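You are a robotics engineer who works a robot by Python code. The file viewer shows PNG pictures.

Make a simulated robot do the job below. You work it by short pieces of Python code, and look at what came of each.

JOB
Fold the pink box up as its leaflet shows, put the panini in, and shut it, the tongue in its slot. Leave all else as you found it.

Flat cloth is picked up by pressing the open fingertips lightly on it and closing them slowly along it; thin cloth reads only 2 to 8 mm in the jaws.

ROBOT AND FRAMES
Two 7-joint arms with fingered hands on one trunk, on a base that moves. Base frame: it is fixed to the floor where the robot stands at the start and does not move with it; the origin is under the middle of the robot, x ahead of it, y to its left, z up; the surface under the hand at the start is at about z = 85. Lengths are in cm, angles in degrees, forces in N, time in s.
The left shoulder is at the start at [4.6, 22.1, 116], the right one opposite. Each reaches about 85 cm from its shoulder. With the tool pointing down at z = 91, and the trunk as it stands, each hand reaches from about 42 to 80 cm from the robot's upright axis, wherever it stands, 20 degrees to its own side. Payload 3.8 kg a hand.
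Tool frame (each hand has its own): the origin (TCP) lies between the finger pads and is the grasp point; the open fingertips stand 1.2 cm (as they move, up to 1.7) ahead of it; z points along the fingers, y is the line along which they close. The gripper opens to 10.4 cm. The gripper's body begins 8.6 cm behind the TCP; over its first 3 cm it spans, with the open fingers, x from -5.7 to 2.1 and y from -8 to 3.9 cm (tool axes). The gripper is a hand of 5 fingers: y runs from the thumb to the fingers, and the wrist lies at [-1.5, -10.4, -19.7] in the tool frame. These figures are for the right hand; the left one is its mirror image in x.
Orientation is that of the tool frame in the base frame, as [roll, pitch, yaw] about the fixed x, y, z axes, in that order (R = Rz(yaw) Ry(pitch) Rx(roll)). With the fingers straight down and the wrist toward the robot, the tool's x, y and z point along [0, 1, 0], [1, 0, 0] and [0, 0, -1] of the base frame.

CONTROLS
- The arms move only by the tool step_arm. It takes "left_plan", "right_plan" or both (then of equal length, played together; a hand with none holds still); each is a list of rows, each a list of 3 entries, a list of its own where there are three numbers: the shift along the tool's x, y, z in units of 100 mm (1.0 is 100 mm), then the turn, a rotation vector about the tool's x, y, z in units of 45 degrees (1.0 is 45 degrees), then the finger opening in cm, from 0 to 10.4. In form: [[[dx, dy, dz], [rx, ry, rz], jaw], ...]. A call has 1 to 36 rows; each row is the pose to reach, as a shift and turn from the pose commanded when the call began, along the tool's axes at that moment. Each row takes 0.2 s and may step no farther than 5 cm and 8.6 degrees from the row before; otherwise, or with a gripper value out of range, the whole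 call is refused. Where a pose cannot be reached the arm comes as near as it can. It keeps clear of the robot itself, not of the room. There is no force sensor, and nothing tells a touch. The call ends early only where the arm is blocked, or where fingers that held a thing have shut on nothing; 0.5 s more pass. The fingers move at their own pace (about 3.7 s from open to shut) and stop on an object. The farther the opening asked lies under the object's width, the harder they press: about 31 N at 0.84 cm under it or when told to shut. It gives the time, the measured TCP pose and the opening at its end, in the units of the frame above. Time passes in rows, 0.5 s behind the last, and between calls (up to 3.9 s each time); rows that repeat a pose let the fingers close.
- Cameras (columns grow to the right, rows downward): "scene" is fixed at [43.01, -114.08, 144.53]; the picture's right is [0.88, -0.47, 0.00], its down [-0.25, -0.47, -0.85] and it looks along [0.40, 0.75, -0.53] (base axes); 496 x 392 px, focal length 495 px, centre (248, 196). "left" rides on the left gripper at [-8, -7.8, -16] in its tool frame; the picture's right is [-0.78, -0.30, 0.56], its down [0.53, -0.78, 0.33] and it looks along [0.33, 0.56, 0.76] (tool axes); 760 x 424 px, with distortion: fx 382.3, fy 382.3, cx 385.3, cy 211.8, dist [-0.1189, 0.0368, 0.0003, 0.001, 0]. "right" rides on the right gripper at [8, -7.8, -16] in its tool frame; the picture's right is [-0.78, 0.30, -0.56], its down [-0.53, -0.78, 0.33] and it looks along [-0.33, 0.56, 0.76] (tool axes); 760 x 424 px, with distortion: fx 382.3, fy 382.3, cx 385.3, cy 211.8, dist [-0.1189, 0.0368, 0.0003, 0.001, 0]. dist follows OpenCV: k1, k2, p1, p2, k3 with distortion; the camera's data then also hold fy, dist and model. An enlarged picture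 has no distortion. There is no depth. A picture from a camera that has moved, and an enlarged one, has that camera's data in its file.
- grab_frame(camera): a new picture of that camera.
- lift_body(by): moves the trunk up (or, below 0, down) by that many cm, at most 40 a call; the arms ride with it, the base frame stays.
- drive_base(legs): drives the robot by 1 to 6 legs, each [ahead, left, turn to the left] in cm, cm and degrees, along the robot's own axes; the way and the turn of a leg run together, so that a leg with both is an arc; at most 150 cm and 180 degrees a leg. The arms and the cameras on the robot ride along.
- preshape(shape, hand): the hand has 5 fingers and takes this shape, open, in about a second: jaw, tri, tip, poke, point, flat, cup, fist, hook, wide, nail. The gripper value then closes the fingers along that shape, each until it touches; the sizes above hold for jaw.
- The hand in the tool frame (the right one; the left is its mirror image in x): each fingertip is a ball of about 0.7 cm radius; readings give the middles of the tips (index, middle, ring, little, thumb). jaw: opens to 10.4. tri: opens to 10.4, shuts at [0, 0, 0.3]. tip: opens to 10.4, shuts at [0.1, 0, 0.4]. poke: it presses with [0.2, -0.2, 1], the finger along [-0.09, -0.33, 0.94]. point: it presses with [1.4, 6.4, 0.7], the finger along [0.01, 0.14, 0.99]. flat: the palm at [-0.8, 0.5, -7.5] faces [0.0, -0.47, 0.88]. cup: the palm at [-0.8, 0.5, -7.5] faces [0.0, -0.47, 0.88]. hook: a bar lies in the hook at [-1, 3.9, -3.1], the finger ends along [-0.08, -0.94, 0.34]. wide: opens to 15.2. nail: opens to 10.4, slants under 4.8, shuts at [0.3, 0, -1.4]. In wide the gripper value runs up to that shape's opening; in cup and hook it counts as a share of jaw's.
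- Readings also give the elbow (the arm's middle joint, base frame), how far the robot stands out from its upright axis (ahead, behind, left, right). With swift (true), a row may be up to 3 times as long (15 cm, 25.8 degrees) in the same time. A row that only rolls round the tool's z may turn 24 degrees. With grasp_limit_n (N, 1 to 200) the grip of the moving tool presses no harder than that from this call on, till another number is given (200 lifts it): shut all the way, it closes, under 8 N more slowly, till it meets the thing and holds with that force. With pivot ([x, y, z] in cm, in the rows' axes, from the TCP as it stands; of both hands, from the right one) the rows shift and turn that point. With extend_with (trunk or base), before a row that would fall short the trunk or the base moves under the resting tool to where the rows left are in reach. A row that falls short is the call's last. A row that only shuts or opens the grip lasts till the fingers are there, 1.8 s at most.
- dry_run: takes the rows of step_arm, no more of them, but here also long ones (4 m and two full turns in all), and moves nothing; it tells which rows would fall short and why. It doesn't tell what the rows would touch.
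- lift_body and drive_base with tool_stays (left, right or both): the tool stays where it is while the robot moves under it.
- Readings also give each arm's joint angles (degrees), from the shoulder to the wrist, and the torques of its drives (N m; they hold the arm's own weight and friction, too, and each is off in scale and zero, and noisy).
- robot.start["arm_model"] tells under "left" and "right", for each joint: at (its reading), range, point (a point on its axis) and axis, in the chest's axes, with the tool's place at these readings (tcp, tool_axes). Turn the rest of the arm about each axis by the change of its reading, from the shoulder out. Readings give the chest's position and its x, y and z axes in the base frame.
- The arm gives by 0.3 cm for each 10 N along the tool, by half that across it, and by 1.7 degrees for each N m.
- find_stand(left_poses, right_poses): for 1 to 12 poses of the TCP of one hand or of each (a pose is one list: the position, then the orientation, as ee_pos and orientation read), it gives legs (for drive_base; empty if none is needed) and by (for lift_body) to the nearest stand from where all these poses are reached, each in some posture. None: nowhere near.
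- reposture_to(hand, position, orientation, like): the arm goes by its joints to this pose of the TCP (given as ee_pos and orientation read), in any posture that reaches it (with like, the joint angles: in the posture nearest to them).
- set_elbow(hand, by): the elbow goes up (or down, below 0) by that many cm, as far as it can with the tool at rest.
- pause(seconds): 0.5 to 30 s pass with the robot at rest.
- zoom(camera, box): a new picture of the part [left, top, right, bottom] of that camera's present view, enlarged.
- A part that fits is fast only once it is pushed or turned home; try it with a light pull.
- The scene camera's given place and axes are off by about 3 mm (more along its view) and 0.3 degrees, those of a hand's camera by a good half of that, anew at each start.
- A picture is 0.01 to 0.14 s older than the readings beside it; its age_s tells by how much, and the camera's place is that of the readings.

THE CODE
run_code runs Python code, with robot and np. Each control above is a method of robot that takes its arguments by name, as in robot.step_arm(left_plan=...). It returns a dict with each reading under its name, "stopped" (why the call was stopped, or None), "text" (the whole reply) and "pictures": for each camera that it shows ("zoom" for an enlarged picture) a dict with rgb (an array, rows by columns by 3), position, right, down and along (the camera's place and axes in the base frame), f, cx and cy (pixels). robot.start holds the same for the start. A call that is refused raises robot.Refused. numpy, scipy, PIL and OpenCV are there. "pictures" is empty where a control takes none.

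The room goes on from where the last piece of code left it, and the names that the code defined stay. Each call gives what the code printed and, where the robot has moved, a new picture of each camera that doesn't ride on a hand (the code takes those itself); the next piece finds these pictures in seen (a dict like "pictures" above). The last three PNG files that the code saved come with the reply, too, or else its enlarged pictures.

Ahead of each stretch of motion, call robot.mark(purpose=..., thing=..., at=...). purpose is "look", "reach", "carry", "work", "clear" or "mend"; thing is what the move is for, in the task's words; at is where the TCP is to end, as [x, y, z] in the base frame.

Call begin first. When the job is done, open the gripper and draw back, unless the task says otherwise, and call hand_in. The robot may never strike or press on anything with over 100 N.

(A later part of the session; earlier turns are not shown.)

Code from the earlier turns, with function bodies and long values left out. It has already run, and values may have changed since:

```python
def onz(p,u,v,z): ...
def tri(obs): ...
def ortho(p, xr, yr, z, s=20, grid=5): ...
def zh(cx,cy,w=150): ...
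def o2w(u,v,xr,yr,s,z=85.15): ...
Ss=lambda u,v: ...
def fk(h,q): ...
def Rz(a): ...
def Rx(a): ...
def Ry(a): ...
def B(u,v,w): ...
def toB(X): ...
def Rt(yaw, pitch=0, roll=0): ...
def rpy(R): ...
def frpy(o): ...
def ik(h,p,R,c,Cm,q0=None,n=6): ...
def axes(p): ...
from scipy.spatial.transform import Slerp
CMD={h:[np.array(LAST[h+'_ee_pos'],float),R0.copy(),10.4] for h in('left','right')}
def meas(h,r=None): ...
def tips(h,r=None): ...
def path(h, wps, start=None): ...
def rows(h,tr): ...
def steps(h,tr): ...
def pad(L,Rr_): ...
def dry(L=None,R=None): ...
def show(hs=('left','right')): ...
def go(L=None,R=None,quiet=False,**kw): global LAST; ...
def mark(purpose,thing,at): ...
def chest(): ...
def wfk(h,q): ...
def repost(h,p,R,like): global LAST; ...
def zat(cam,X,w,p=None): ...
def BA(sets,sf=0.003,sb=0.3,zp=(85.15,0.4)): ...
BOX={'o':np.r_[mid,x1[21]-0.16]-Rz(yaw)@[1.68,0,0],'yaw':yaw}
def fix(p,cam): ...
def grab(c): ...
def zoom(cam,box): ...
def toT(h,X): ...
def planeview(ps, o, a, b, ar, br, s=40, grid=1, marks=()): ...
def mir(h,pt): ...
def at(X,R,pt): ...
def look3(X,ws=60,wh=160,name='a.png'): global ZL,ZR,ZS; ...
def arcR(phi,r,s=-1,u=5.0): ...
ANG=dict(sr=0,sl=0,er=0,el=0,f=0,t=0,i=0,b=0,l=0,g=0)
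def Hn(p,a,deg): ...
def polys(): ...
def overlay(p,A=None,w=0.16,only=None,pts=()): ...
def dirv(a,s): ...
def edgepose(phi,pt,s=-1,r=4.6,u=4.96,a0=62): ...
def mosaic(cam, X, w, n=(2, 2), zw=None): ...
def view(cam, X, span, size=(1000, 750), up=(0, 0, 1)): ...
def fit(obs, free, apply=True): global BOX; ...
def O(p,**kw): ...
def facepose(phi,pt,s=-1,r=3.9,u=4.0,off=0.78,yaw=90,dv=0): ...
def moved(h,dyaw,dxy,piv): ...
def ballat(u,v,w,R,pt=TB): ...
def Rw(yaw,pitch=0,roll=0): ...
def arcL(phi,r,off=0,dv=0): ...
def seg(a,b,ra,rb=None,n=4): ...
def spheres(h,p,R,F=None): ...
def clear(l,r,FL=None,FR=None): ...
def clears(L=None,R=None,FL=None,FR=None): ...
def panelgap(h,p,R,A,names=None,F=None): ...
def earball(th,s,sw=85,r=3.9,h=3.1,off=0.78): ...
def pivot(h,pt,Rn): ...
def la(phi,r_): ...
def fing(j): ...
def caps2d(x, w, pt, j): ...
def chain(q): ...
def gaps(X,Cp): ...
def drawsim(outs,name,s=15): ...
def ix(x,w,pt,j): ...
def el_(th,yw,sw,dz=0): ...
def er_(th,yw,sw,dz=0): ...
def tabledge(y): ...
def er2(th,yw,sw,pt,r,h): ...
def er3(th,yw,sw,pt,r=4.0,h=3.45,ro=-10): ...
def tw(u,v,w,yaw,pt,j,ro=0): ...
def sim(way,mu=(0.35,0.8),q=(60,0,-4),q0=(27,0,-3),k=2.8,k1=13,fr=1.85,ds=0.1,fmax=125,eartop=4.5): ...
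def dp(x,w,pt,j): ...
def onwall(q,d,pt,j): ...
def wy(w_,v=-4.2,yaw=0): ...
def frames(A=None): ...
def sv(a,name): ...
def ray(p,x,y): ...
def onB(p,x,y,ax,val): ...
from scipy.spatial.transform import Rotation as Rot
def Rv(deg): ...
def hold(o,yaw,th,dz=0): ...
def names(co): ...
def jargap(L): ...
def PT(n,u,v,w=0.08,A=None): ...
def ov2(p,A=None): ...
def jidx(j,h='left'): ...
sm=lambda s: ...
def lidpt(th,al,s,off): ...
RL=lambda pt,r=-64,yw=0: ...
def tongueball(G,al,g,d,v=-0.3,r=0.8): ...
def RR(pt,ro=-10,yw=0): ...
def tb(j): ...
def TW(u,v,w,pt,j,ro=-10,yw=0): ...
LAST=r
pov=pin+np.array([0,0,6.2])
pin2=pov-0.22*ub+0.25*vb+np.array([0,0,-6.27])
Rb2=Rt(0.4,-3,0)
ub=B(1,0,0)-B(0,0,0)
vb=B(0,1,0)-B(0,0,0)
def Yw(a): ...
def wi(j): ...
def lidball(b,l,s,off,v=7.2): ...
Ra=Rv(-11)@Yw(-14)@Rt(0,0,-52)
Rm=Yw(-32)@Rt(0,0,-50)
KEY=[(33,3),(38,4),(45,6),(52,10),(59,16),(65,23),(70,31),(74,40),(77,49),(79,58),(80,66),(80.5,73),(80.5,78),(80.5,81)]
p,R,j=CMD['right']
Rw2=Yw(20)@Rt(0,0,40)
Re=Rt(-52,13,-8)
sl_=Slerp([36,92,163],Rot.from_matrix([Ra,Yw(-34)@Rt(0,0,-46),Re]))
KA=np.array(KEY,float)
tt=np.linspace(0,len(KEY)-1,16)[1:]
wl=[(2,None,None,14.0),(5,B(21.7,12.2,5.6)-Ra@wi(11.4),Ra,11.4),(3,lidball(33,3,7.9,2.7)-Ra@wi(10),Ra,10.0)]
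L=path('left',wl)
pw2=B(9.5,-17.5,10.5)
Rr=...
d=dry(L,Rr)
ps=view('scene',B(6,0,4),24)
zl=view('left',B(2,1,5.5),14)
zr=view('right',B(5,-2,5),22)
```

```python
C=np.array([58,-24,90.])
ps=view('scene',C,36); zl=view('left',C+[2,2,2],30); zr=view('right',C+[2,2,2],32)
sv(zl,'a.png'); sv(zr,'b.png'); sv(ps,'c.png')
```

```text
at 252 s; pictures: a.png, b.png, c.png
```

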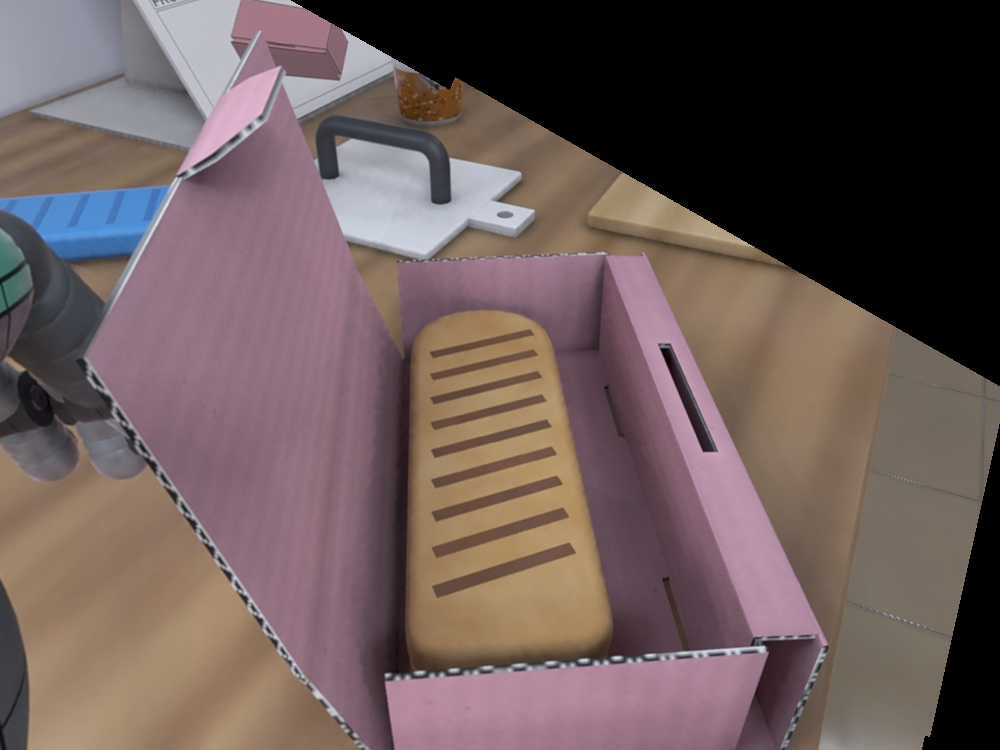

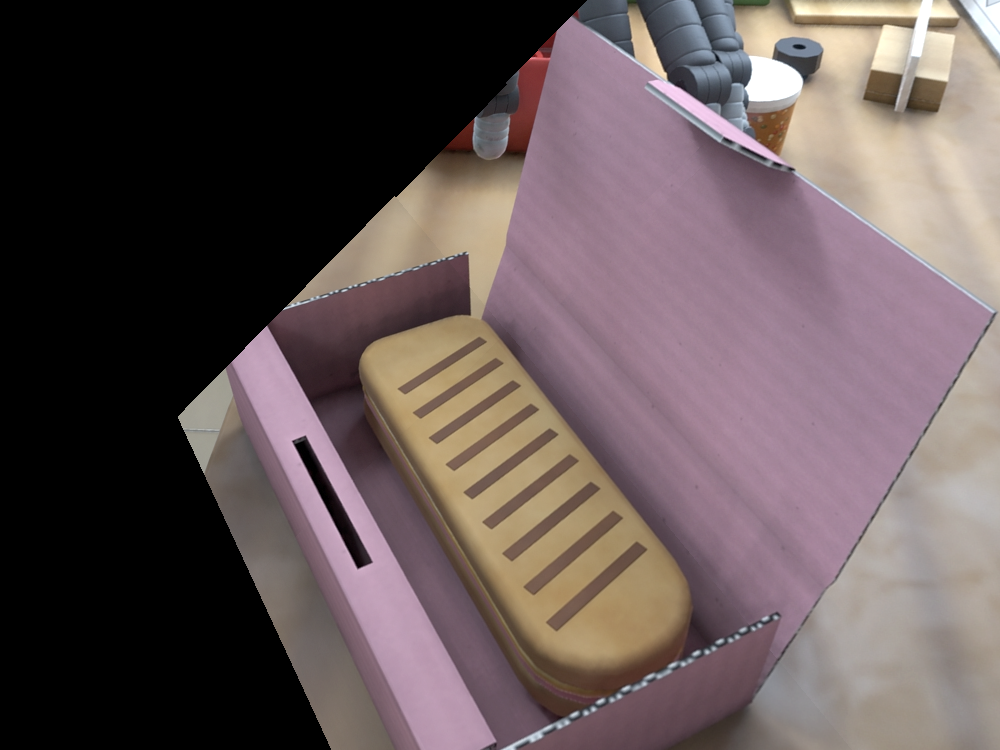

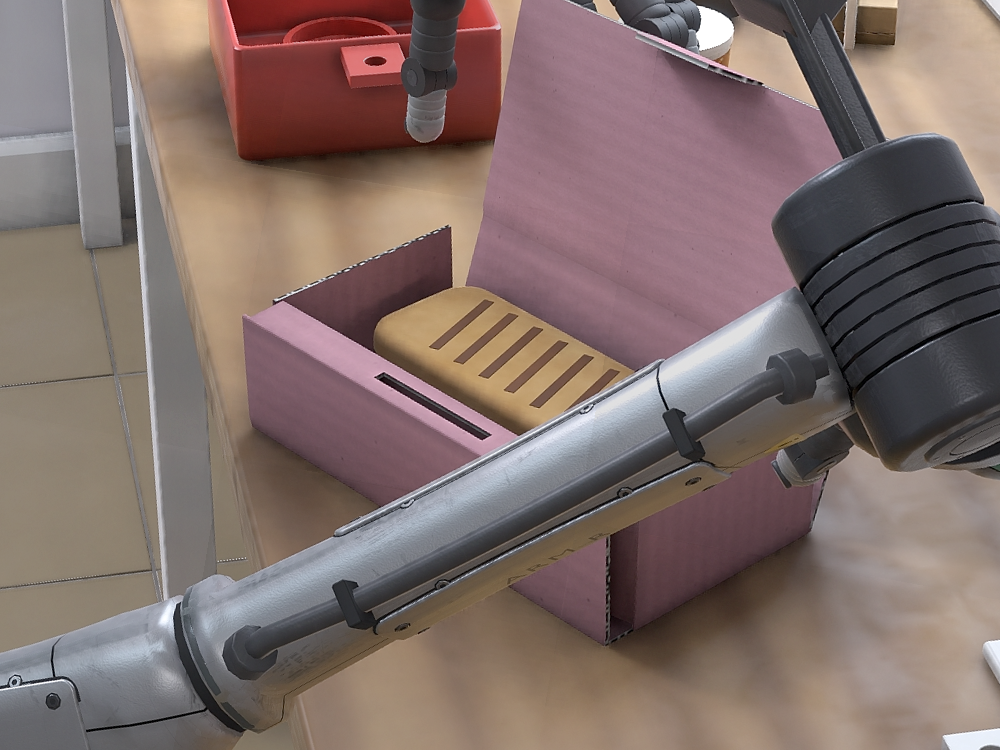

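```python
BOX['o']=np.array([54.5,-27.5,85.31]); BOX['yaw']=30; ANG.update(b=70,l=8,g=72,f=89,th=0)
obs=[(ps,'base',(0,9.64,0),(252,426)),(ps,'base',(0,-9.64,0),(608,645)),(ps,'f',(-4.64,9.64,0.08),(243,316)),(ps,'sl',(1.48,14.4,0.08),(274,301)),(ps,'sl',(10.32,14.4,0.08),(450,226)),(ps,'base',(10.37,-9.62,0.05),(810,531)),(ps,'l',(15.3,9.65,0.16),(483,215)),(ps,'l',(24.96,-2.68,0.08),(762,84)),(ps,'g',(27.16,1.79,0.08),(637,36)),(ps,'g',(27.16,-1.79,0.08),(708,65)),
(zl,'l',(24.96,-9.65,0.08),(259,32)),(zl,'l',(24.96,9.65,0.08),(84,360)),(zl,'l',(24.96,2.68,0.08),(179,176)),(zl,'g',(27.16,1.79,0.08),(266,117)),(zl,'g',(27.16,-1.79,0.08),(282,69)),(zl,'sr',(10.32,-14.4,0.08),(399,262)),(zl,'sr',(1.48,-14.4,0.08),(607,254)),(zl,'sl',(10.32,14.4,0.08),(386,677)),(zl,'sl',(1.48,14.4,0.08),(765,650)),(zl,'f',(-4.64,9.64,0.08),(824,646)),(zl,'l',(15.3,9.65,0.08),(288,656)),
(zr,'l',(24.96,-9.65,0.08),(996,313)),(zr,'l',(24.96,-2.68,0.08),(794,170)),(zr,'g',(27.16,1.79,0.08),(647,85)),(zr,'g',(27.16,-1.79,0.08),(722,139)),(zr,'sl',(10.32,14.4,0.08),(467,253)),(zr,'sr',(10.32,-14.4,0.08),(779,616)),(zr,'l',(15.3,-9.65,0.08),(836,579)),(zr,'l',(15.3,9.65,0.16),(506,243))]
fit(obs,['x','y','yaw','b','l','g','f','sr','sl'])
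for n,u,v in [('base',0,-9.6),('base',10.4,-9.6),('base',0,9.6),('base',10.4,9.6)]: print(n,u,v,PT(n,u,v,0).round(2))
print(tabledge(-19)); show()
T3={'g hinge R':[(ps,762,84),(zr,794,170)],'tipL':[(ps,637,36),(zl,266,117),(zr,647,85)],'tipR':[(ps,708,65),(zl,282,69),(zr,722,139)],'lidR':[(zl,259,32),(zr,996,313)],'l hinge L':[(ps,483,215),(zl,288,656),(zr,506,243)],'sl back':[(ps,450,226),(zl,386,677),(zr,467,253)],'sr back':[(zl,399,262),(zr,779,616)],
'slot LF':[(ps,374,377),(zl,718,451),(zr,293,440)],'slot LB':[(ps,384,372),(zl,702,451),(zr,305,436)],'slot RF':[(ps,481,441),(zl,671,344),(zr,357,569)],'slot RB':[(ps,492,436),(zl,658,344),(zr,373,563)]}
for k,v in T3.items():
    t_=tri(v); print(k,toB(t_[0]).round(2),np.round(t_[1],2))
sv(ov2(zl),'a.png')
```

```text
delta {'x': 0.11, 'y': 0.97, 'yaw': 3.33, 'b': -1.33, 'l': 0.66, 'g': 4.2, 'f': 1.47, 'sr': -0.33, 'sl': 0.95} res [0.04 0.12 0.14 0.07 0.09 0.08 0.13 0.06 0.04 0.04 0.05 0.07 0.06 0.07 0.15 0.08 0.13 0.05 0.11 0.11 0.98 0.18 0.13 0.08 0.09 0.19 0.2  0.41 0.2 ]
[ 54.61 -26.53  85.31] 33.33 {'sr': 89.1, 'sl': 88.7, 'er': 88.0, 'el': 88.0, 'f': 90.5, 't': 90.0, 'i': 90.0, 'b': 68.7, 'l': 8.7, 'g': 76.2, 'px': 0.0, 'rl': 0.0, 'th': 0.0}
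base 0 -9.6 [ 59.89 -34.55  85.31]
base 10.4 -9.6 [ 68.57 -28.84  85.31]
base 0 9.6 [ 49.34 -18.51  85.31]
base 10.4 9.6 [ 58.02 -12.8   85.31]
48.4135
left box [15.15 10.5   6.89] err [-0.05  0.02 -0.01] rot [-0.01  0.01  0.07] w 9.68
   idx [-0.68  5.61  0.42] th [ 0.07 -5.83  0.2 ] | box idx [14.91  4.91  7.83] th [14.68 16.12  5.4 ]
   q [ 36.2  34.3 -27.8 112.4  65.2 -69.6  -8.3] tq [10.64  2.59  6.06  4.59  0.49  0.87 -0.01] elb [31.27, 22.38, 95.39]
right box [  4.93 -18.21  10.45] err [ 0.07 -0.11 -0.05] rot [ 0.06 -0.2  -0.07] w 6.17
   idx [0.6  3.81 0.44] th [-0.02 -4.01  0.2 ] | box idx [  8.81 -18.48  10.5 ] th [  1.09 -17.07  10.28]
   q [ 39.6  26.9   4.7  85.9  69.1 -91.7   2.4] tq [13.    5.35  3.14  5.76  0.81  0.59 -0.06] elb [33.75, -50.48, 95.76]
g hinge R [13.8  -3.06 14.31] [0.01 0.01]
tipL [12.36  1.8  15.  ] [0.02 0.06 0.06]
tipR [12.41 -1.71 15.01] [0.02 0.08 0.1 ]
lidR [14.3  -9.59 13.98] [0.07 0.07]
l hinge L [12.02  9.33  5.06] [0.31 0.58 0.27]
sl back [10.24  9.65  4.89] [0.02 0.11 0.1 ]
sr back [10.19 -9.65  4.89] [0.06 0.06]
slot LF [0.56 2.87 4.94] [0.04 0.08 0.04]
slot LB [1.01 2.85 4.96] [0.04 0.12 0.09]
slot RF [ 0.53 -2.84  4.91] [0.03 0.09 0.06]
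slot RB [ 1.   -2.86  4.92] [0.02 0.07 0.05]
at 252 s; pictures: a.png
```

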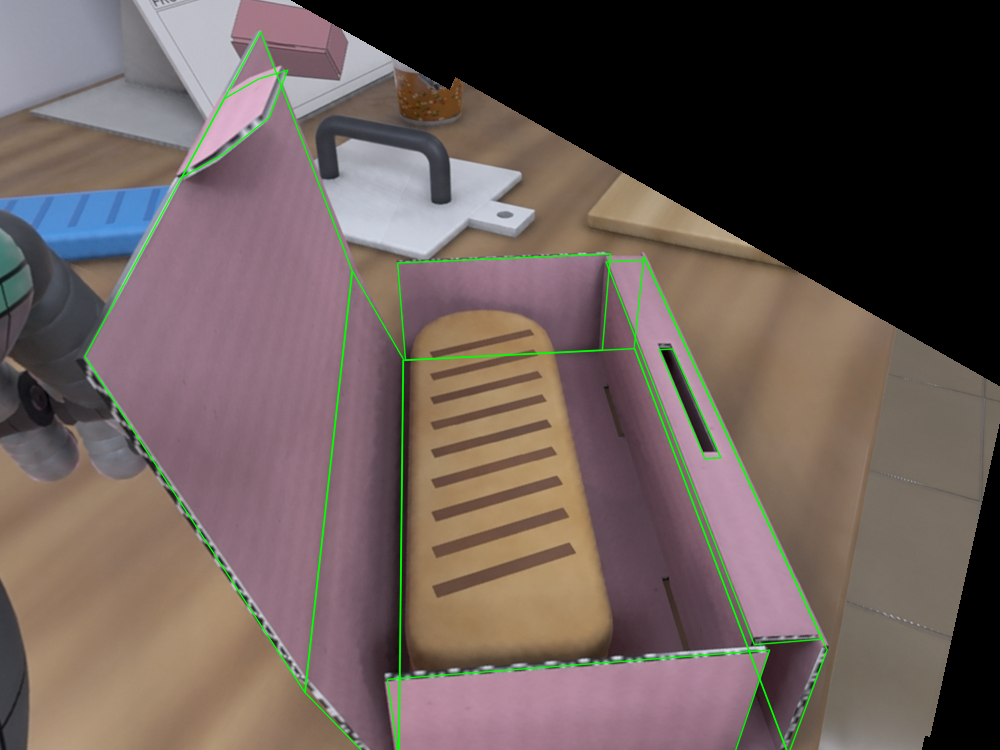

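```python
ub=B(1,0,0)-B(0,0,0); vb=B(0,1,0)-B(0,0,0)
Rf=Rt(3,45,0); RI=np.array([0.6,1.35,0.4])
pf=B(-1.7,4.0,3.4)-Rf@RI
Rr=path('right',[(6,B(-2.8,-10,8.0),Yw(-3)@Rt(0,22,18),4.0),(7,B(-3.0,2.2,3.6),Rt(2,42,2),1.5),(2,pf,Rf,1.3)])
Rl=Rt(-78,15,-12)
pl4=B(15.0,3.0,12.4)-Rl@wi(10)
L=path('left',[(5,None,None,10),(10,pl4,Rl,10)])
d=dry(L,Rr); clears(L,Rr)
print(ik('right',pf,Rf,*chest(),LAST['right_joint angles']))
print(pf)
```

```text
left 15 rows, max step [0.6 1. ]
right 15 rows, max step [2.2 4.8]
every row is in reach
left fingertips at the last pose, as now bent (base frame): [[65.3, -15.9, 97.6], [66.6, -14.7, 97.3], [67.8, -13.5, 97.3], [68.4, -11.6, 98.5], [57.5, -8.0, 94.8]]
right fingertips at the last pose, as now bent (base frame): [[52.4, -23.1, 90.4], [53.4, -24.5, 90.4], [54.2, -26.0, 90.7], [54.6, -27.6, 91.8], [48.3, -26.9, 85.0]]
hand-hand (15.9, 'index', 'index', 12)
(np.float64(0.0031938541785120557), array([-32.11,  10.02,   2.03, 139.43,  69.49, -34.68, -59.87]))
[ 50.35 -25.34  88.04]
at 252 s; pictures: scene
```

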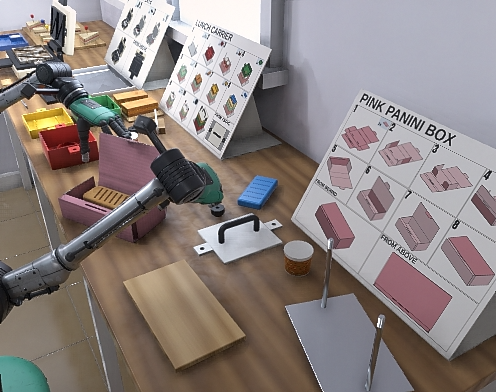

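```python
mark('mend','front wall of the pink box, to stop it sliding',pf)
go(L,Rr); print(LAST['right_fingertips'])
p_,R_=meas('right')[:2]
print([toB(p_+R_@np.array(t)).round(2) for t in LAST['right_fingertips']])
ps=view('scene',B(5,0,6),34); zl=view('left',B(7,0,6),30); zr=view('right',B(3,2,5),24)
sv(ov2(zl),'a.png'); sv(ov2(zr),'b.png'); sv(ov2(ps),'c.png')
```

```text
t 255.9
left box [14.17  8.5  11.  ] err [-0.02  0.04 -0.14] rot [-0.09 -0.1   0.  ] w 9.68
   idx [-0.61  5.74  0.41] th [ 0.07 -5.83  0.2 ] | box idx [14.98  2.89 12.2 ] th [12.73 13.89  9.31]
   q [ 38.4  31.3 -27.7 117.1  57.  -71.2   7.6] tq [11.1   1.38  5.55  4.76  0.27  0.96 -0.01] elb [32.67, 20.96, 95.39]
right box [-2.83  3.14  2.77] err [ 0.07 -0.2   0.04] rot [-0.   -0.16  0.16] w 1.56
   idx [0.57 1.21 0.28] th [-0.03 -1.3   0.22] | box idx [-1.81  3.76  3.43] th [-3.59  3.07  1.7 ]
   q [-32.1  14.9   1.  139.4  69.3 -30.6 -56.8] tq [1.17 0.82 1.17 7.44 0.51 0.5  0.05] elb [1.76, -44.45, 92.37]
[[0.57, 1.21, 0.28], [-1.15, 1.42, 0.45], [-2.82, 1.39, -0.04], [-4.23, 1.65, -1.21], [-0.03, -1.3, 0.22]]
[array([-1.81,  3.76,  3.43]), array([-1.46,  2.05,  3.46]), array([-1.74,  0.37,  3.78]), array([-2.32, -1.07,  4.79]), array([-3.59,  3.07,  1.7 ])]
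at 256 s; pictures: scene, a.png, b.png, c.png
```

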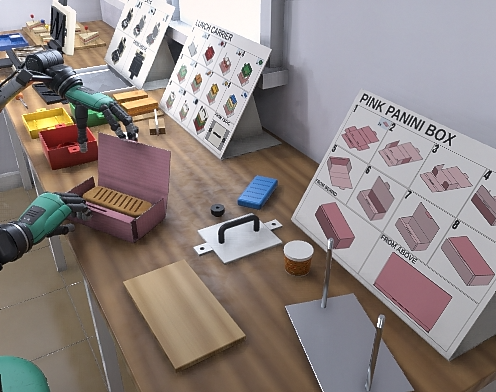

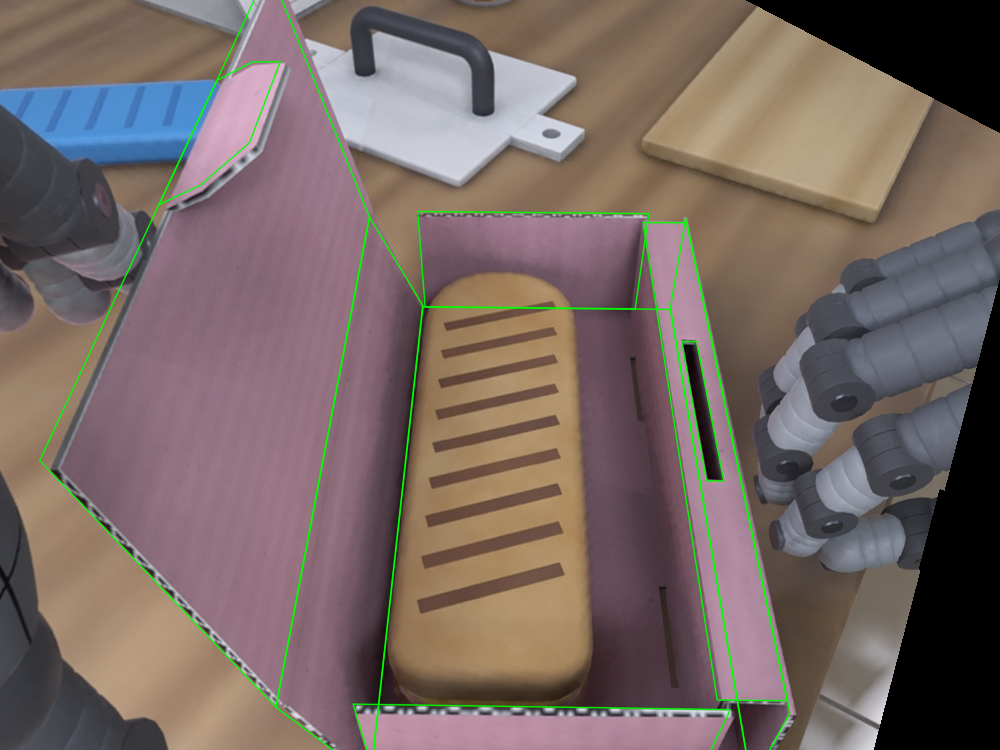

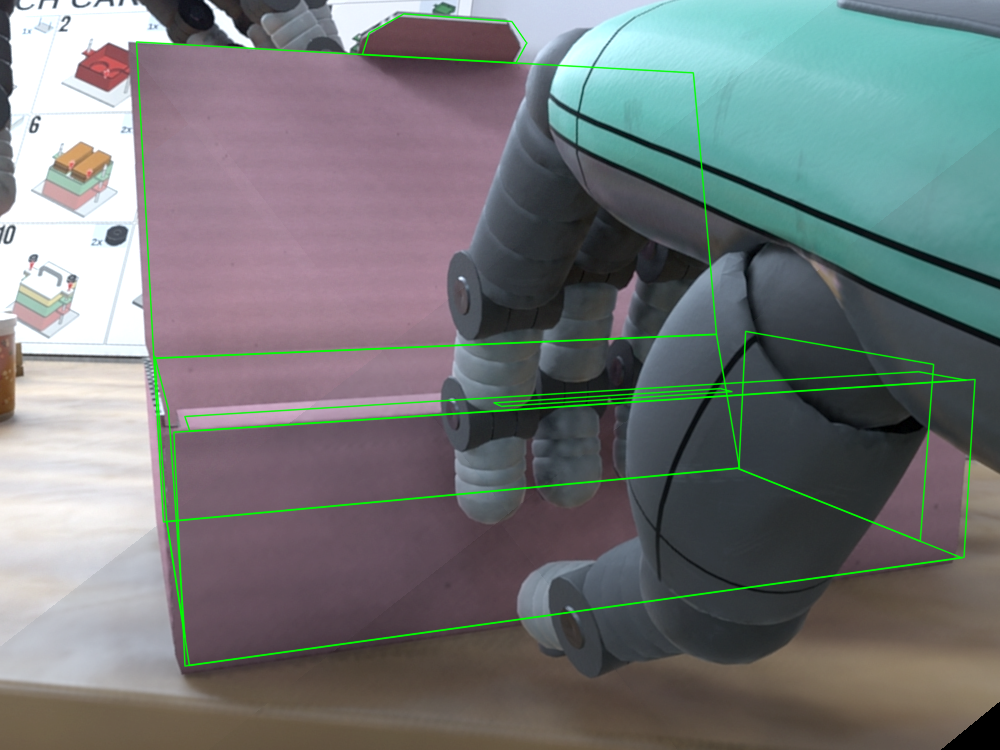

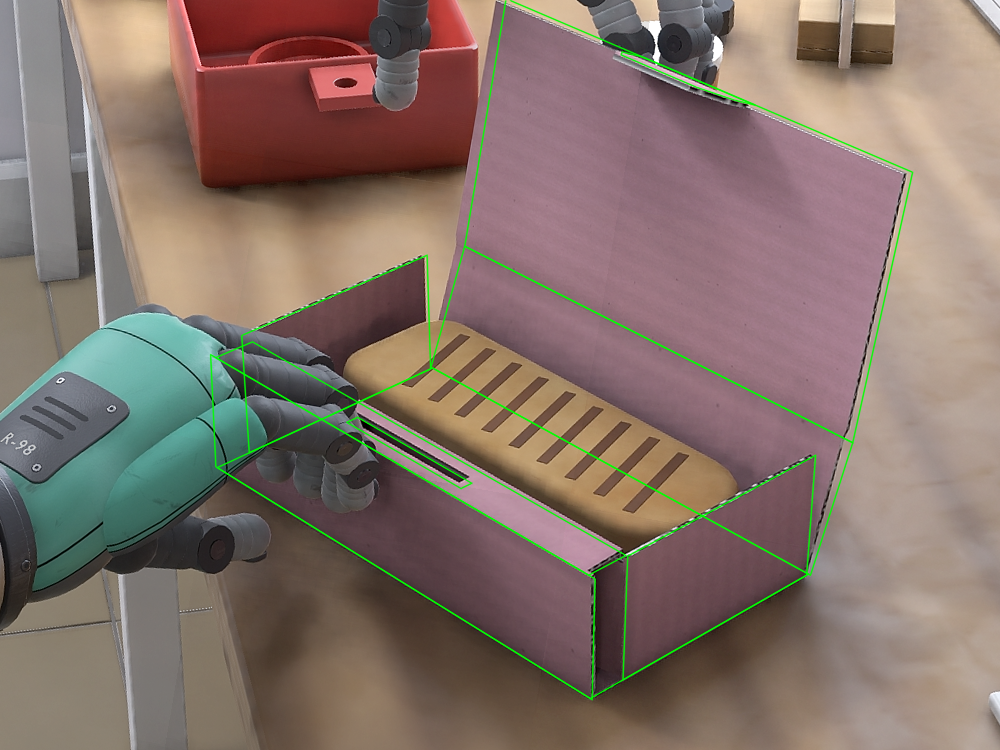

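```python
DD=5.0
Rf2=Yw(8)@Rf; RM=np.array([-1.15,1.42,0.45])
pf1=B(-1.0,1.3,3.4)-Rf2@RM; pf2=pf1+(DD+0.05)*ub
KEY=[(69,9),(70,11),(72,15),(74,20),(76,26),(77,33),(78,40),(78.5,47),(79,54),(79,61),(79,67),(79,73),(79,78),(79,81.5),(79,83)]
Re=Rt(-70,14,-10); sl_=Slerp([78,162],Rot.from_matrix([CMD['left'][1],Re]))
wl=[(3,B(15.0,0.7,12.3)-CMD['left'][1]@wi(10),CMD['left'][1],10)]; wr=[(3,pf1,Rf2,1.3)]
for k,(b_,l_) in enumerate(KEY[1:],1):
    D_=DD*sm(k/8); a_=b_+l_; R_=sl_(a_).as_matrix()
    X=lidball(b_,l_,np.interp(a_,[78,162],[8.05,7.3]),np.interp(a_,[78,95],[1.1,0.8]),0.6)+D_*ub
    wl.append((1,X-R_@wi(10),R_,10)); wr.append((1,pf1+(D_+0.05)*ub,Rf2,1.3)); print(toB(X).round(1),round(D_,1))
L=path('left',wl); Rr=path('right',wr)
d=dry(L,Rr); clears(L,Rr); print(L[-1][0]+L[-1][1]@np.array([0,-5.8,0.2]))
```

```text
[14.6  0.6 12.4] 0.2
[14.1  0.6 12.6] 0.8
[13.6  0.6 12.7] 1.6
[13.3  0.6 12.6] 2.5
[13.   0.6 12.4] 3.4
[12.7  0.6 12. ] 4.2
[12.4  0.6 11.5] 4.8
[11.8  0.6 10.9] 5.0
[11.1  0.6 10.3] 5.0
[10.6  0.6  9.7] 5.0
[10.2  0.6  9. ] 5.0
[9.9 0.6 8.5] 5.0
[9.7 0.6 8.1] 5.0
[9.7 0.6 7.9] 5.0
left 17 rows, max step [1.  0.8]
right 17 rows, max step [0.9 2.7]
every row is in reach
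left fingertips at the last pose, as now bent (base frame): [[62.3, -20.8, 93.2], [63.3, -19.4, 92.8], [64.3, -18.1, 92.9], [64.6, -16.2, 94.2], [53.4, -14.0, 90.4]]
right fingertips at the last pose, as now bent (base frame): [[55.9, -22.2, 88.7], [57.2, -23.2, 88.7], [58.2, -24.6, 89.0], [58.7, -26.1, 90.0], [55.0, -23.9, 87.0]]
hand-hand (4.0, 'index', 'index', 16)
[ 53.52 -13.99  90.47]
at 256 s; pictures: scene
```

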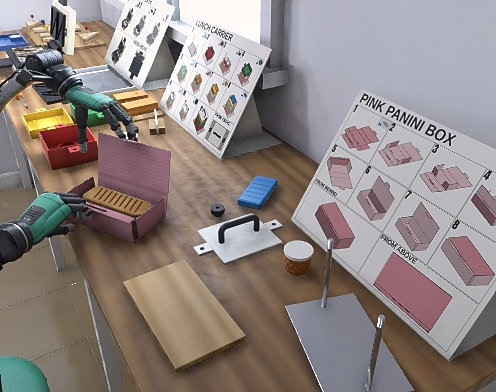

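```python
JL=12.0
wl=[(4,B(15.0,0.7,12.3)-CMD['left'][1]@wi(JL),CMD['left'][1],JL)]; wr=[(4,pf1,Rf2,1.3)]
for k,(b_,l_) in enumerate(KEY[1:9],1):
    D_=DD*sm(k/8); a_=b_+l_; R_=sl_(a_).as_matrix()
    X=lidball(b_,l_,np.interp(a_,[78,162],[8.05,7.3]),np.interp(a_,[78,95],[1.1,0.8]),0.6)+D_*ub
    wl.append((1,X-R_@wi(JL),R_,JL)); wr.append((1,pf1+(D_+0.05)*ub,Rf2,1.3))
L=path('left',wl); Rr=path('right',wr)
mark('work','lid of the pink box, folded over',L[-1][0])
go(L,Rr,quiet=True)
BOX['o']=BOX['o']+DD*ub; ANG.update(b=79,l=54); show()
ps=view('scene',B(5,0,6),30); zl=view('left',B(5,0,6),26); zr=view('right',B(3,2,7),24)
sv(ov2(zl),'a.png'); sv(ov2(zr),'b.png'); sv(ov2(ps),'c.png')
```

```text
left box [5.02 6.71 9.09] err [-0.11 -0.04  0.06] rot [-0.27  0.18  0.13] w 12.15
   idx [-0.65  6.79 -0.15] th [-0.01 -6.69 -0.3 ] | box idx [ 6.67  0.38 11.03] th [ 2.84 12.89  7.72]
   q [ 35.4  28.2 -34.1 123.   42.1 -71.6  18.7] tq [10.07  0.47  4.66  4.35  0.13  0.54  0.  ] elb [31.85, 19.2, 93.74]
right box [-2.67  2.14  2.81] err [-0.21 -0.04  0.1 ] rot [-0.1  -0.23  0.09] w 1.49
   idx [0.6  1.27 0.38] th [ 0.01 -1.42  0.32] | box idx [-1.64  2.95  3.44] th [-3.44  2.    1.58]
   q [-15.1  19.9  -3.2 129.   72.1 -35.9 -53.1] tq [ 3.3   1.27  1.54  6.66  0.64  0.59 -0.01] elb [9.56, -46.94, 89.39]
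at 259 s; pictures: scene, a.png, b.png, c.png
```

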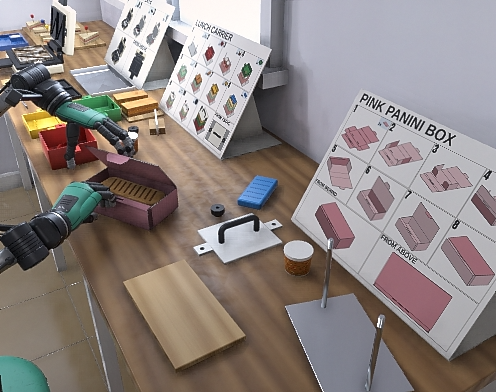

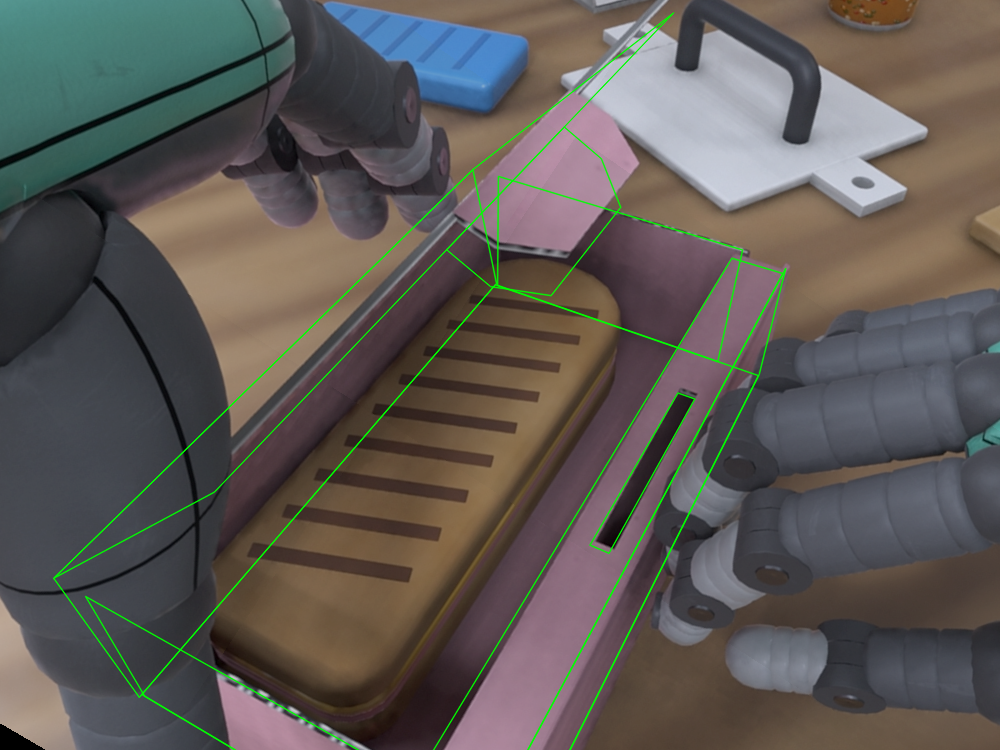

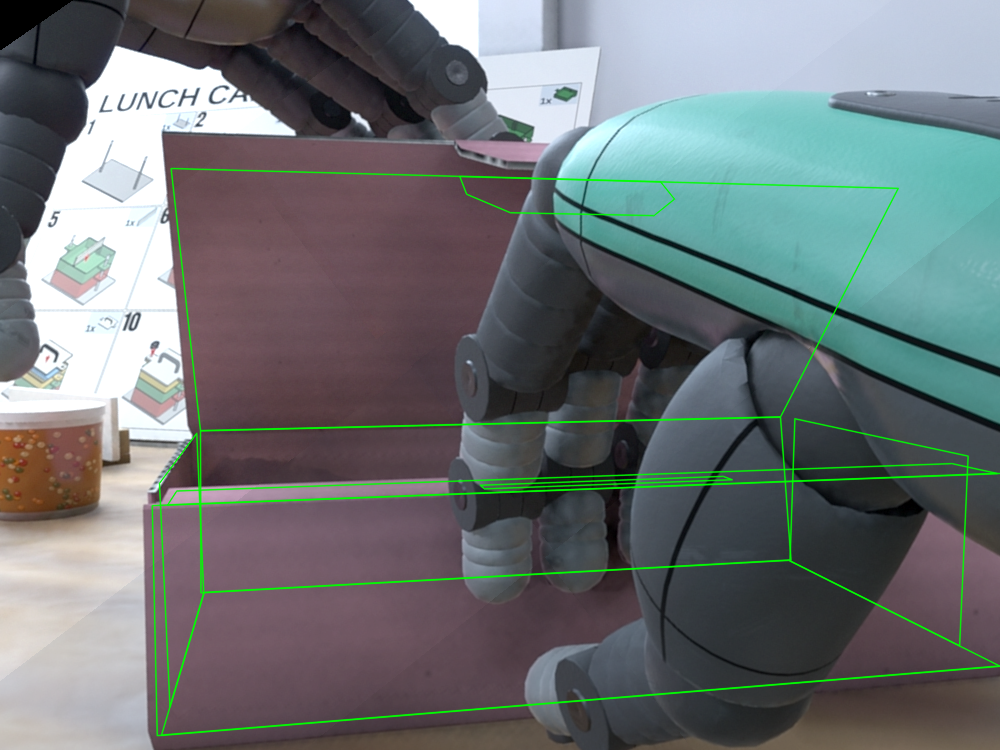

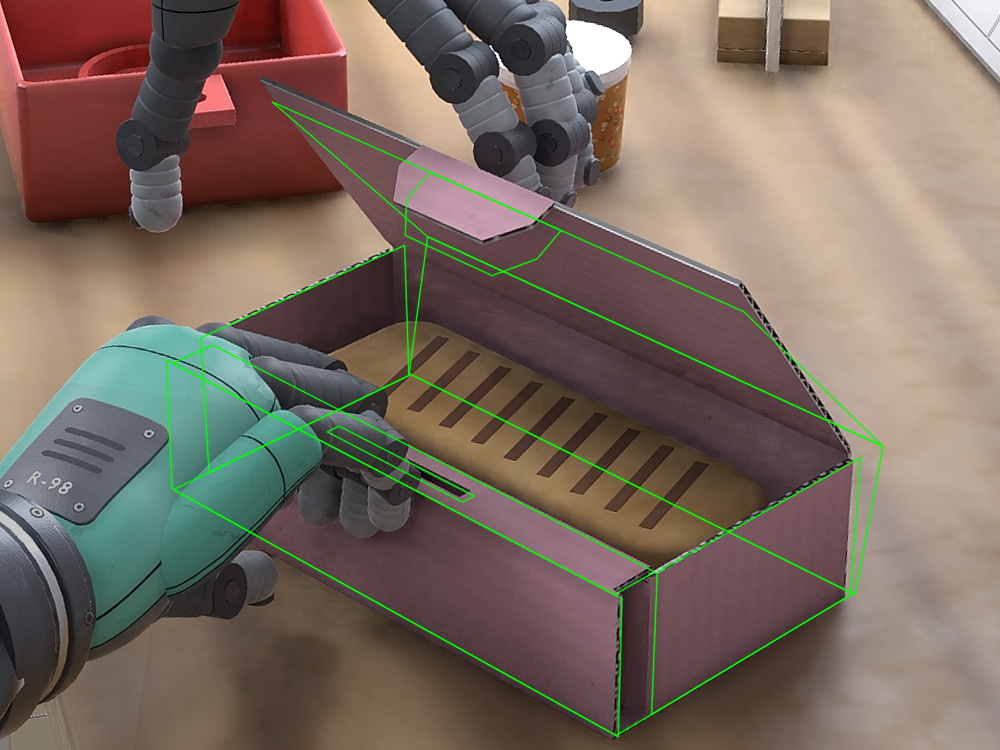

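```python
ANG.update(b=90,l=38)
obs=[(ps,'base',(0,-9.64,0),(616,738)),(ps,'f',(-4.64,-9.64,0.08),(618,592)),(ps,'sr',(1.48,-14.4,0.08),(649,571)),(ps,'sr',(10.32,-14.4,0.08),(850,459)),(ps,'base',(10.37,-9.62,0.05),(847,597)),(ps,'l',(24.96,9.65,0.08),(263,79)),(ps,'l',(24.96,-9.65,0.08),(742,285)),(ps,'l',(24.96,-2.68,0.08),(554,205)),(ps,'g',(27.16,1.79,0.08),(395,201)),(ps,'g',(27.16,-1.79,0.08),(482,241)),(ps,'sl',(10.32,14.4,0.08),(392,248)),
(zl,'l',(24.96,2.68,0.08),(457,215)),(zl,'g',(27.16,1.79,0.08),(569,254)),(zl,'g',(27.16,-1.79,0.08),(638,163)),(zl,'sr',(1.48,-14.4,0.08),(748,252))]
fit(obs,['x','y','yaw','b','l','g'])
ub=B(1,0,0)-B(0,0,0); vb=B(0,1,0)-B(0,0,0)
WI=np.array([-0.65,6.75,-0.15])
wl=[]
for b_,l_ in [(78,62),(78,69),(78,75),(78,80),(78,83),(78,84.5)]:
    a_=b_+l_; R_=sl_(min(a_,162)).as_matrix(); X=lidball(b_,l_,np.interp(a_,[133,162],[7.45,7.1]),0.8,0.5); print(toB(X).round(2))
    wl.append((1,X-R_@WI,R_,JL))
L=path('left',wl)
mark('work','lid of the pink box, brought down',L[-1][0])
go(L,None)
ANG.update(b=80,l=82)
ps=view('scene',B(5,-2,5),20); zl=view('left',B(1.5,0.5,5.5),9); z1=view('scene',B(1,0,5.5),8)
sv(ov2(zl),'a.png'); sv(z1,'b.png'); sv(ov2(ps),'c.png')
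```

```text
delta {'x': -0.23, 'y': -0.14, 'yaw': 0.69, 'b': -0.83, 'l': -1.39, 'g': -3.31} res [0.1  0.22 0.12 0.1  0.05 0.04 0.05 0.04 0.04 0.02 0.03 0.1  0.01 0.05 0.05]
[ 58.55 -23.93  85.31] 34.03 {'sr': 89.1, 'sl': 88.7, 'er': 88.0, 'el': 88.0, 'f': 90.5, 't': 90.0, 'i': 90.0, 'b': 89.2, 'l': 36.6, 'g': 72.9, 'px': 0.0, 'rl': 0.0, 'th': 0.0}
[ 6.31  0.5  10.2 ]
[5.76 0.5  9.49]
[5.37 0.5  8.84]
[5.11 0.5  8.27]
[4.97 0.5  7.93]
[4.9  0.5  7.75]
t 260.6
left box [2.95 6.99 6.01] err [-0.11  0.23  0.12] rot [-0.29  0.09  0.05] w 11.99
   idx [-0.61  6.63 -0.12] th [-0.01 -6.69 -0.3 ] | box idx [4.78 0.85 7.84] th [ 0.55 13.09  4.67]
   q [ 30.   27.9 -37.9 126.3  32.4 -69.9  23.5] tq [ 9.43  0.8   4.67  4.75 -0.06  0.6   0.  ] elb [29.88, 18.93, 92.06]
right box [-2.35  2.14  2.8 ] err [-0.18 -0.05  0.09] rot [-0.1  -0.09  0.09] w 1.43
   idx [0.6  1.27 0.38] th [ 0.01 -1.42  0.32] | box idx [-1.31  2.94  3.43] th [-3.11  2.01  1.57]
   q [-15.   20.   -3.2 129.   72.2 -36.  -53. ] tq [ 3.88  2.39  2.19  6.79  0.5   0.71 -0.03] elb [9.56, -46.94, 89.39]
at 261 s; pictures: scene, a.png, b.png, c.png
```

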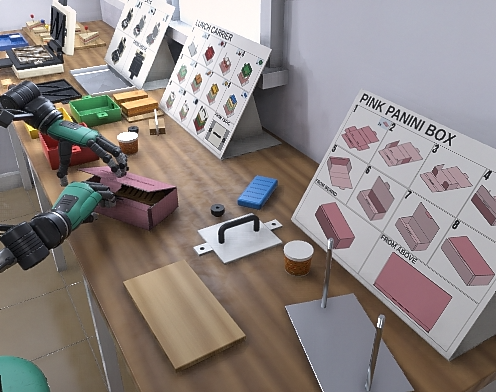

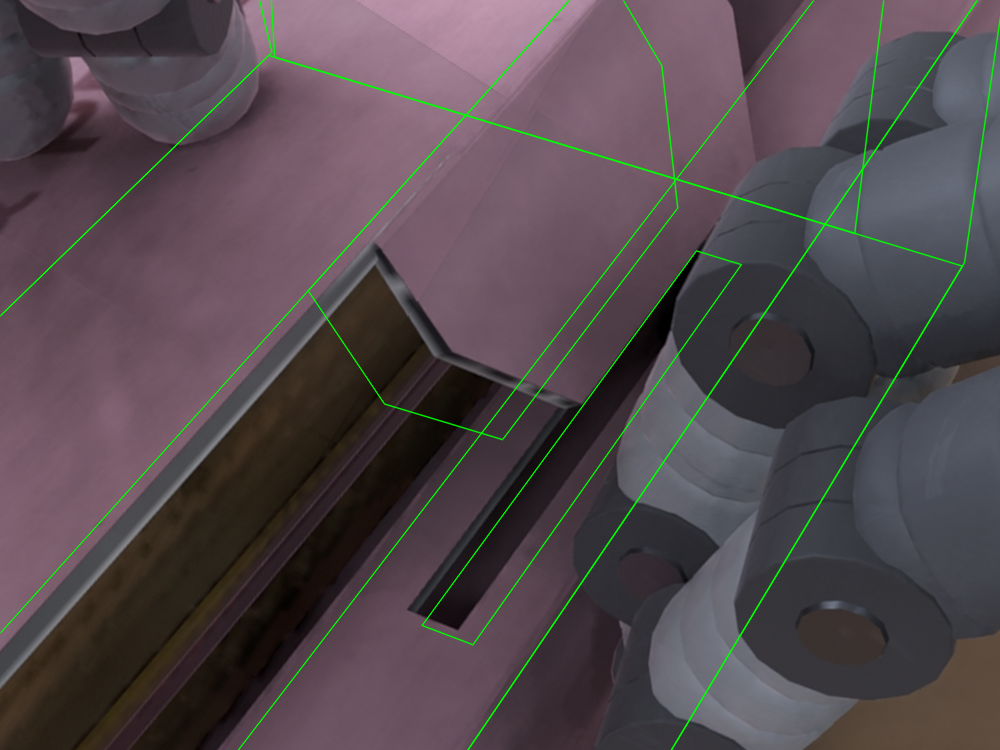

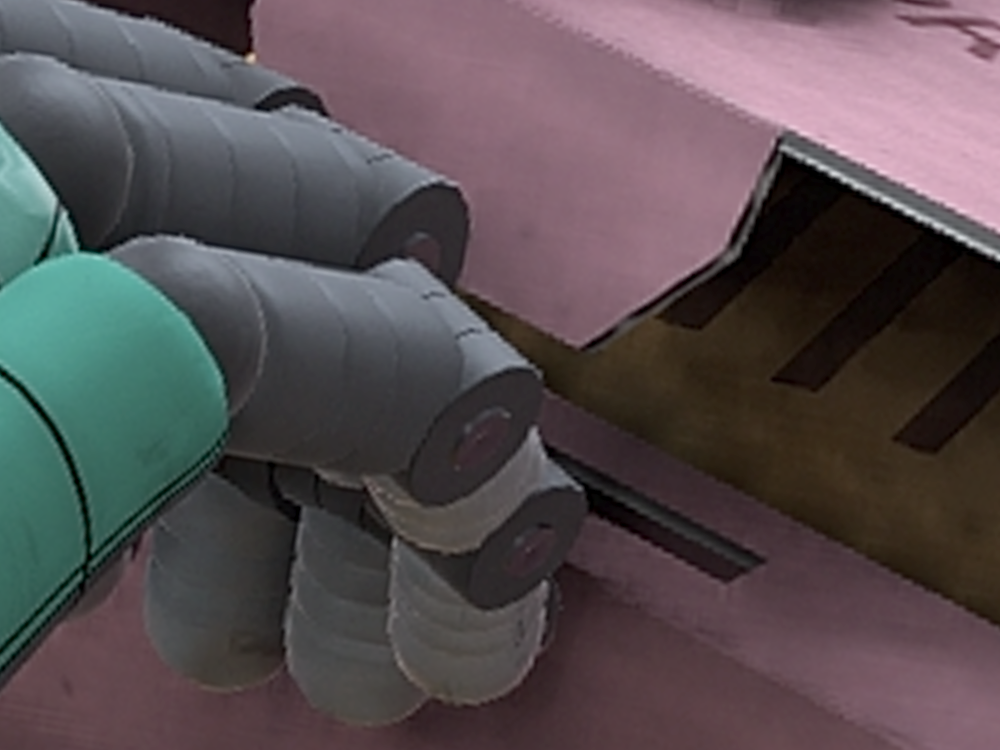

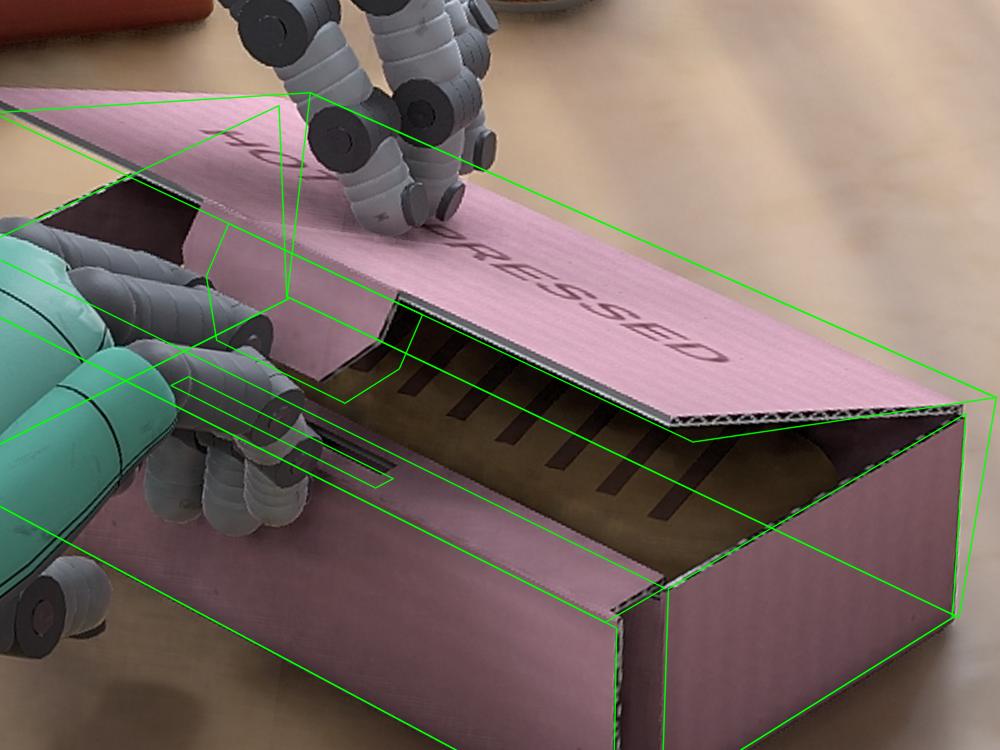

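```python
for nm,p_,xy,v in [('tipL',zl,(572,405),1.79),('hingeL',zl,(376,253),2.68),('slot LB',zl,(408,608),2.87),('slot LF',zl,(458,630),2.87),('tipR',z1,(588,348),-1.79),('hingeR',z1,(781,142),-2.68),('slot RB',z1,(767,560),-2.87),('slot RF',z1,(729,584),-2.87),('lid RF',ps,(671,421),-9.65),('lid RB',ps,(961,409),-9.65),('sr back',ps,(961,418),-9.6),('sr front',ps,(665,586),-9.6)]:
    print(nm,onB(p_,*xy,1,v).round(2))
zr=view('right',B(1,3,5.5),12); sv(zr,'a.png')
```

```text
tipL [0.17 1.79 6.73]
hingeL [1.44 2.68 8.48]
slot LB [1.16 2.87 4.86]
slot LF [0.68 2.87 4.82]
tipR [ 0.22 -1.79  6.82]
hingeR [ 1.45 -2.68  8.55]
slot RB [ 1.15 -2.87  4.95]
slot RF [ 0.73 -2.87  4.91]
lid RF [ 1.47 -9.65  8.58]
lid RB [10.16 -9.65  5.09]
sr back [10.24 -9.6   4.83]
sr front [ 1.44 -9.6   4.97]
at 261 s; pictures: a.png
```

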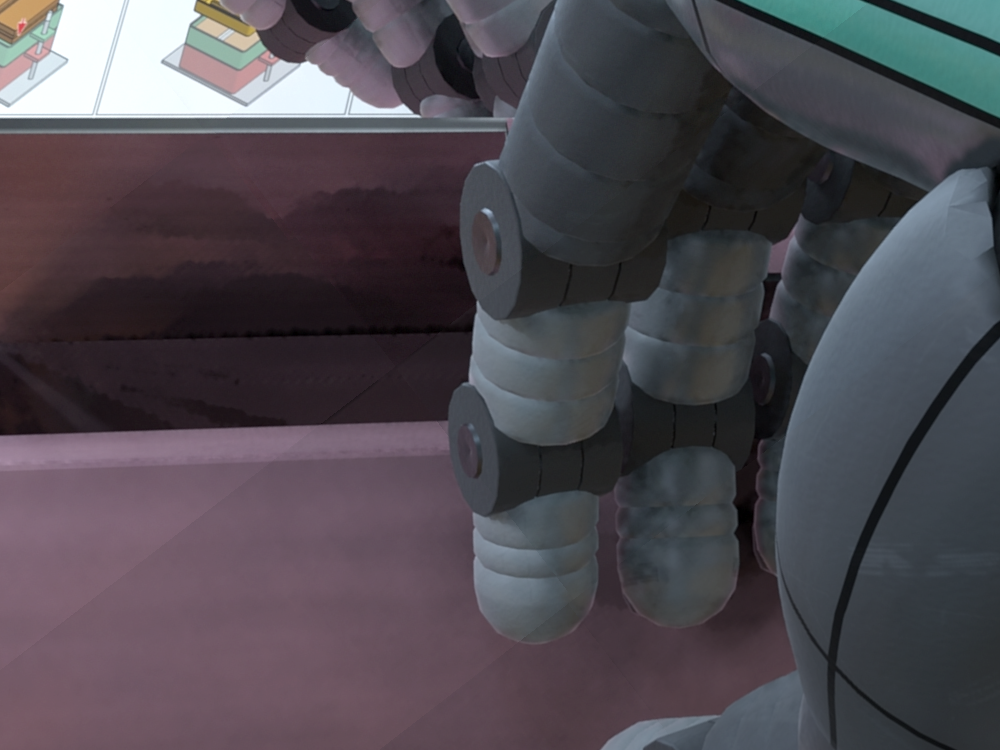

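```python
p,R,j=CMD['left']
L=path('left',[(4,p+1.05*ub+np.array([0,0,-0.78]),R,j)])
mark('work','tongue, lined up with its slot',L[-1][0])
go(L,None)
def look():
    global ps,zl,z1
    ps=view('scene',B(5,-2,5),20); zl=view('left',B(1.5,0.5,5.5),9); z1=view('scene',B(1,0,5.5),8)
    sv(zl,'a.png'); sv(z1,'b.png'); sv(ps,'c.png')
look()
```

```text
t 261.8
left box [3.87 6.86 5.13] err [-0.25  0.1   0.02] rot [-0.39 -0.01  0.03] w 12.14
   idx [-0.57  6.58 -0.24] th [-0.01 -6.69 -0.3 ] | box idx [5.73 0.82 7.07] th [ 1.47 12.97  3.78]
   q [ 29.8  28.5 -37.4 124.4  33.5 -67.8  21.9] tq [ 8.67  1.52  4.82  4.55 -0.26  0.62 -0.03] elb [29.67, 19.32, 92.13]
right box [-2.34  2.11  2.79] err [-0.18 -0.08  0.08] rot [-0.1  -0.09  0.09] w 1.44
   idx [0.6  1.27 0.38] th [ 0.01 -1.42  0.32] | box idx [-1.3   2.91  3.42] th [-3.11  1.99  1.56]
   q [-15.   19.9  -3.2 128.9  72.1 -36.  -52.9] tq [ 3.47  1.56  1.65  7.03  0.54  0.63 -0.03] elb [9.56, -46.94, 89.39]
at 262 s; pictures: scene, a.png, b.png, c.png
```

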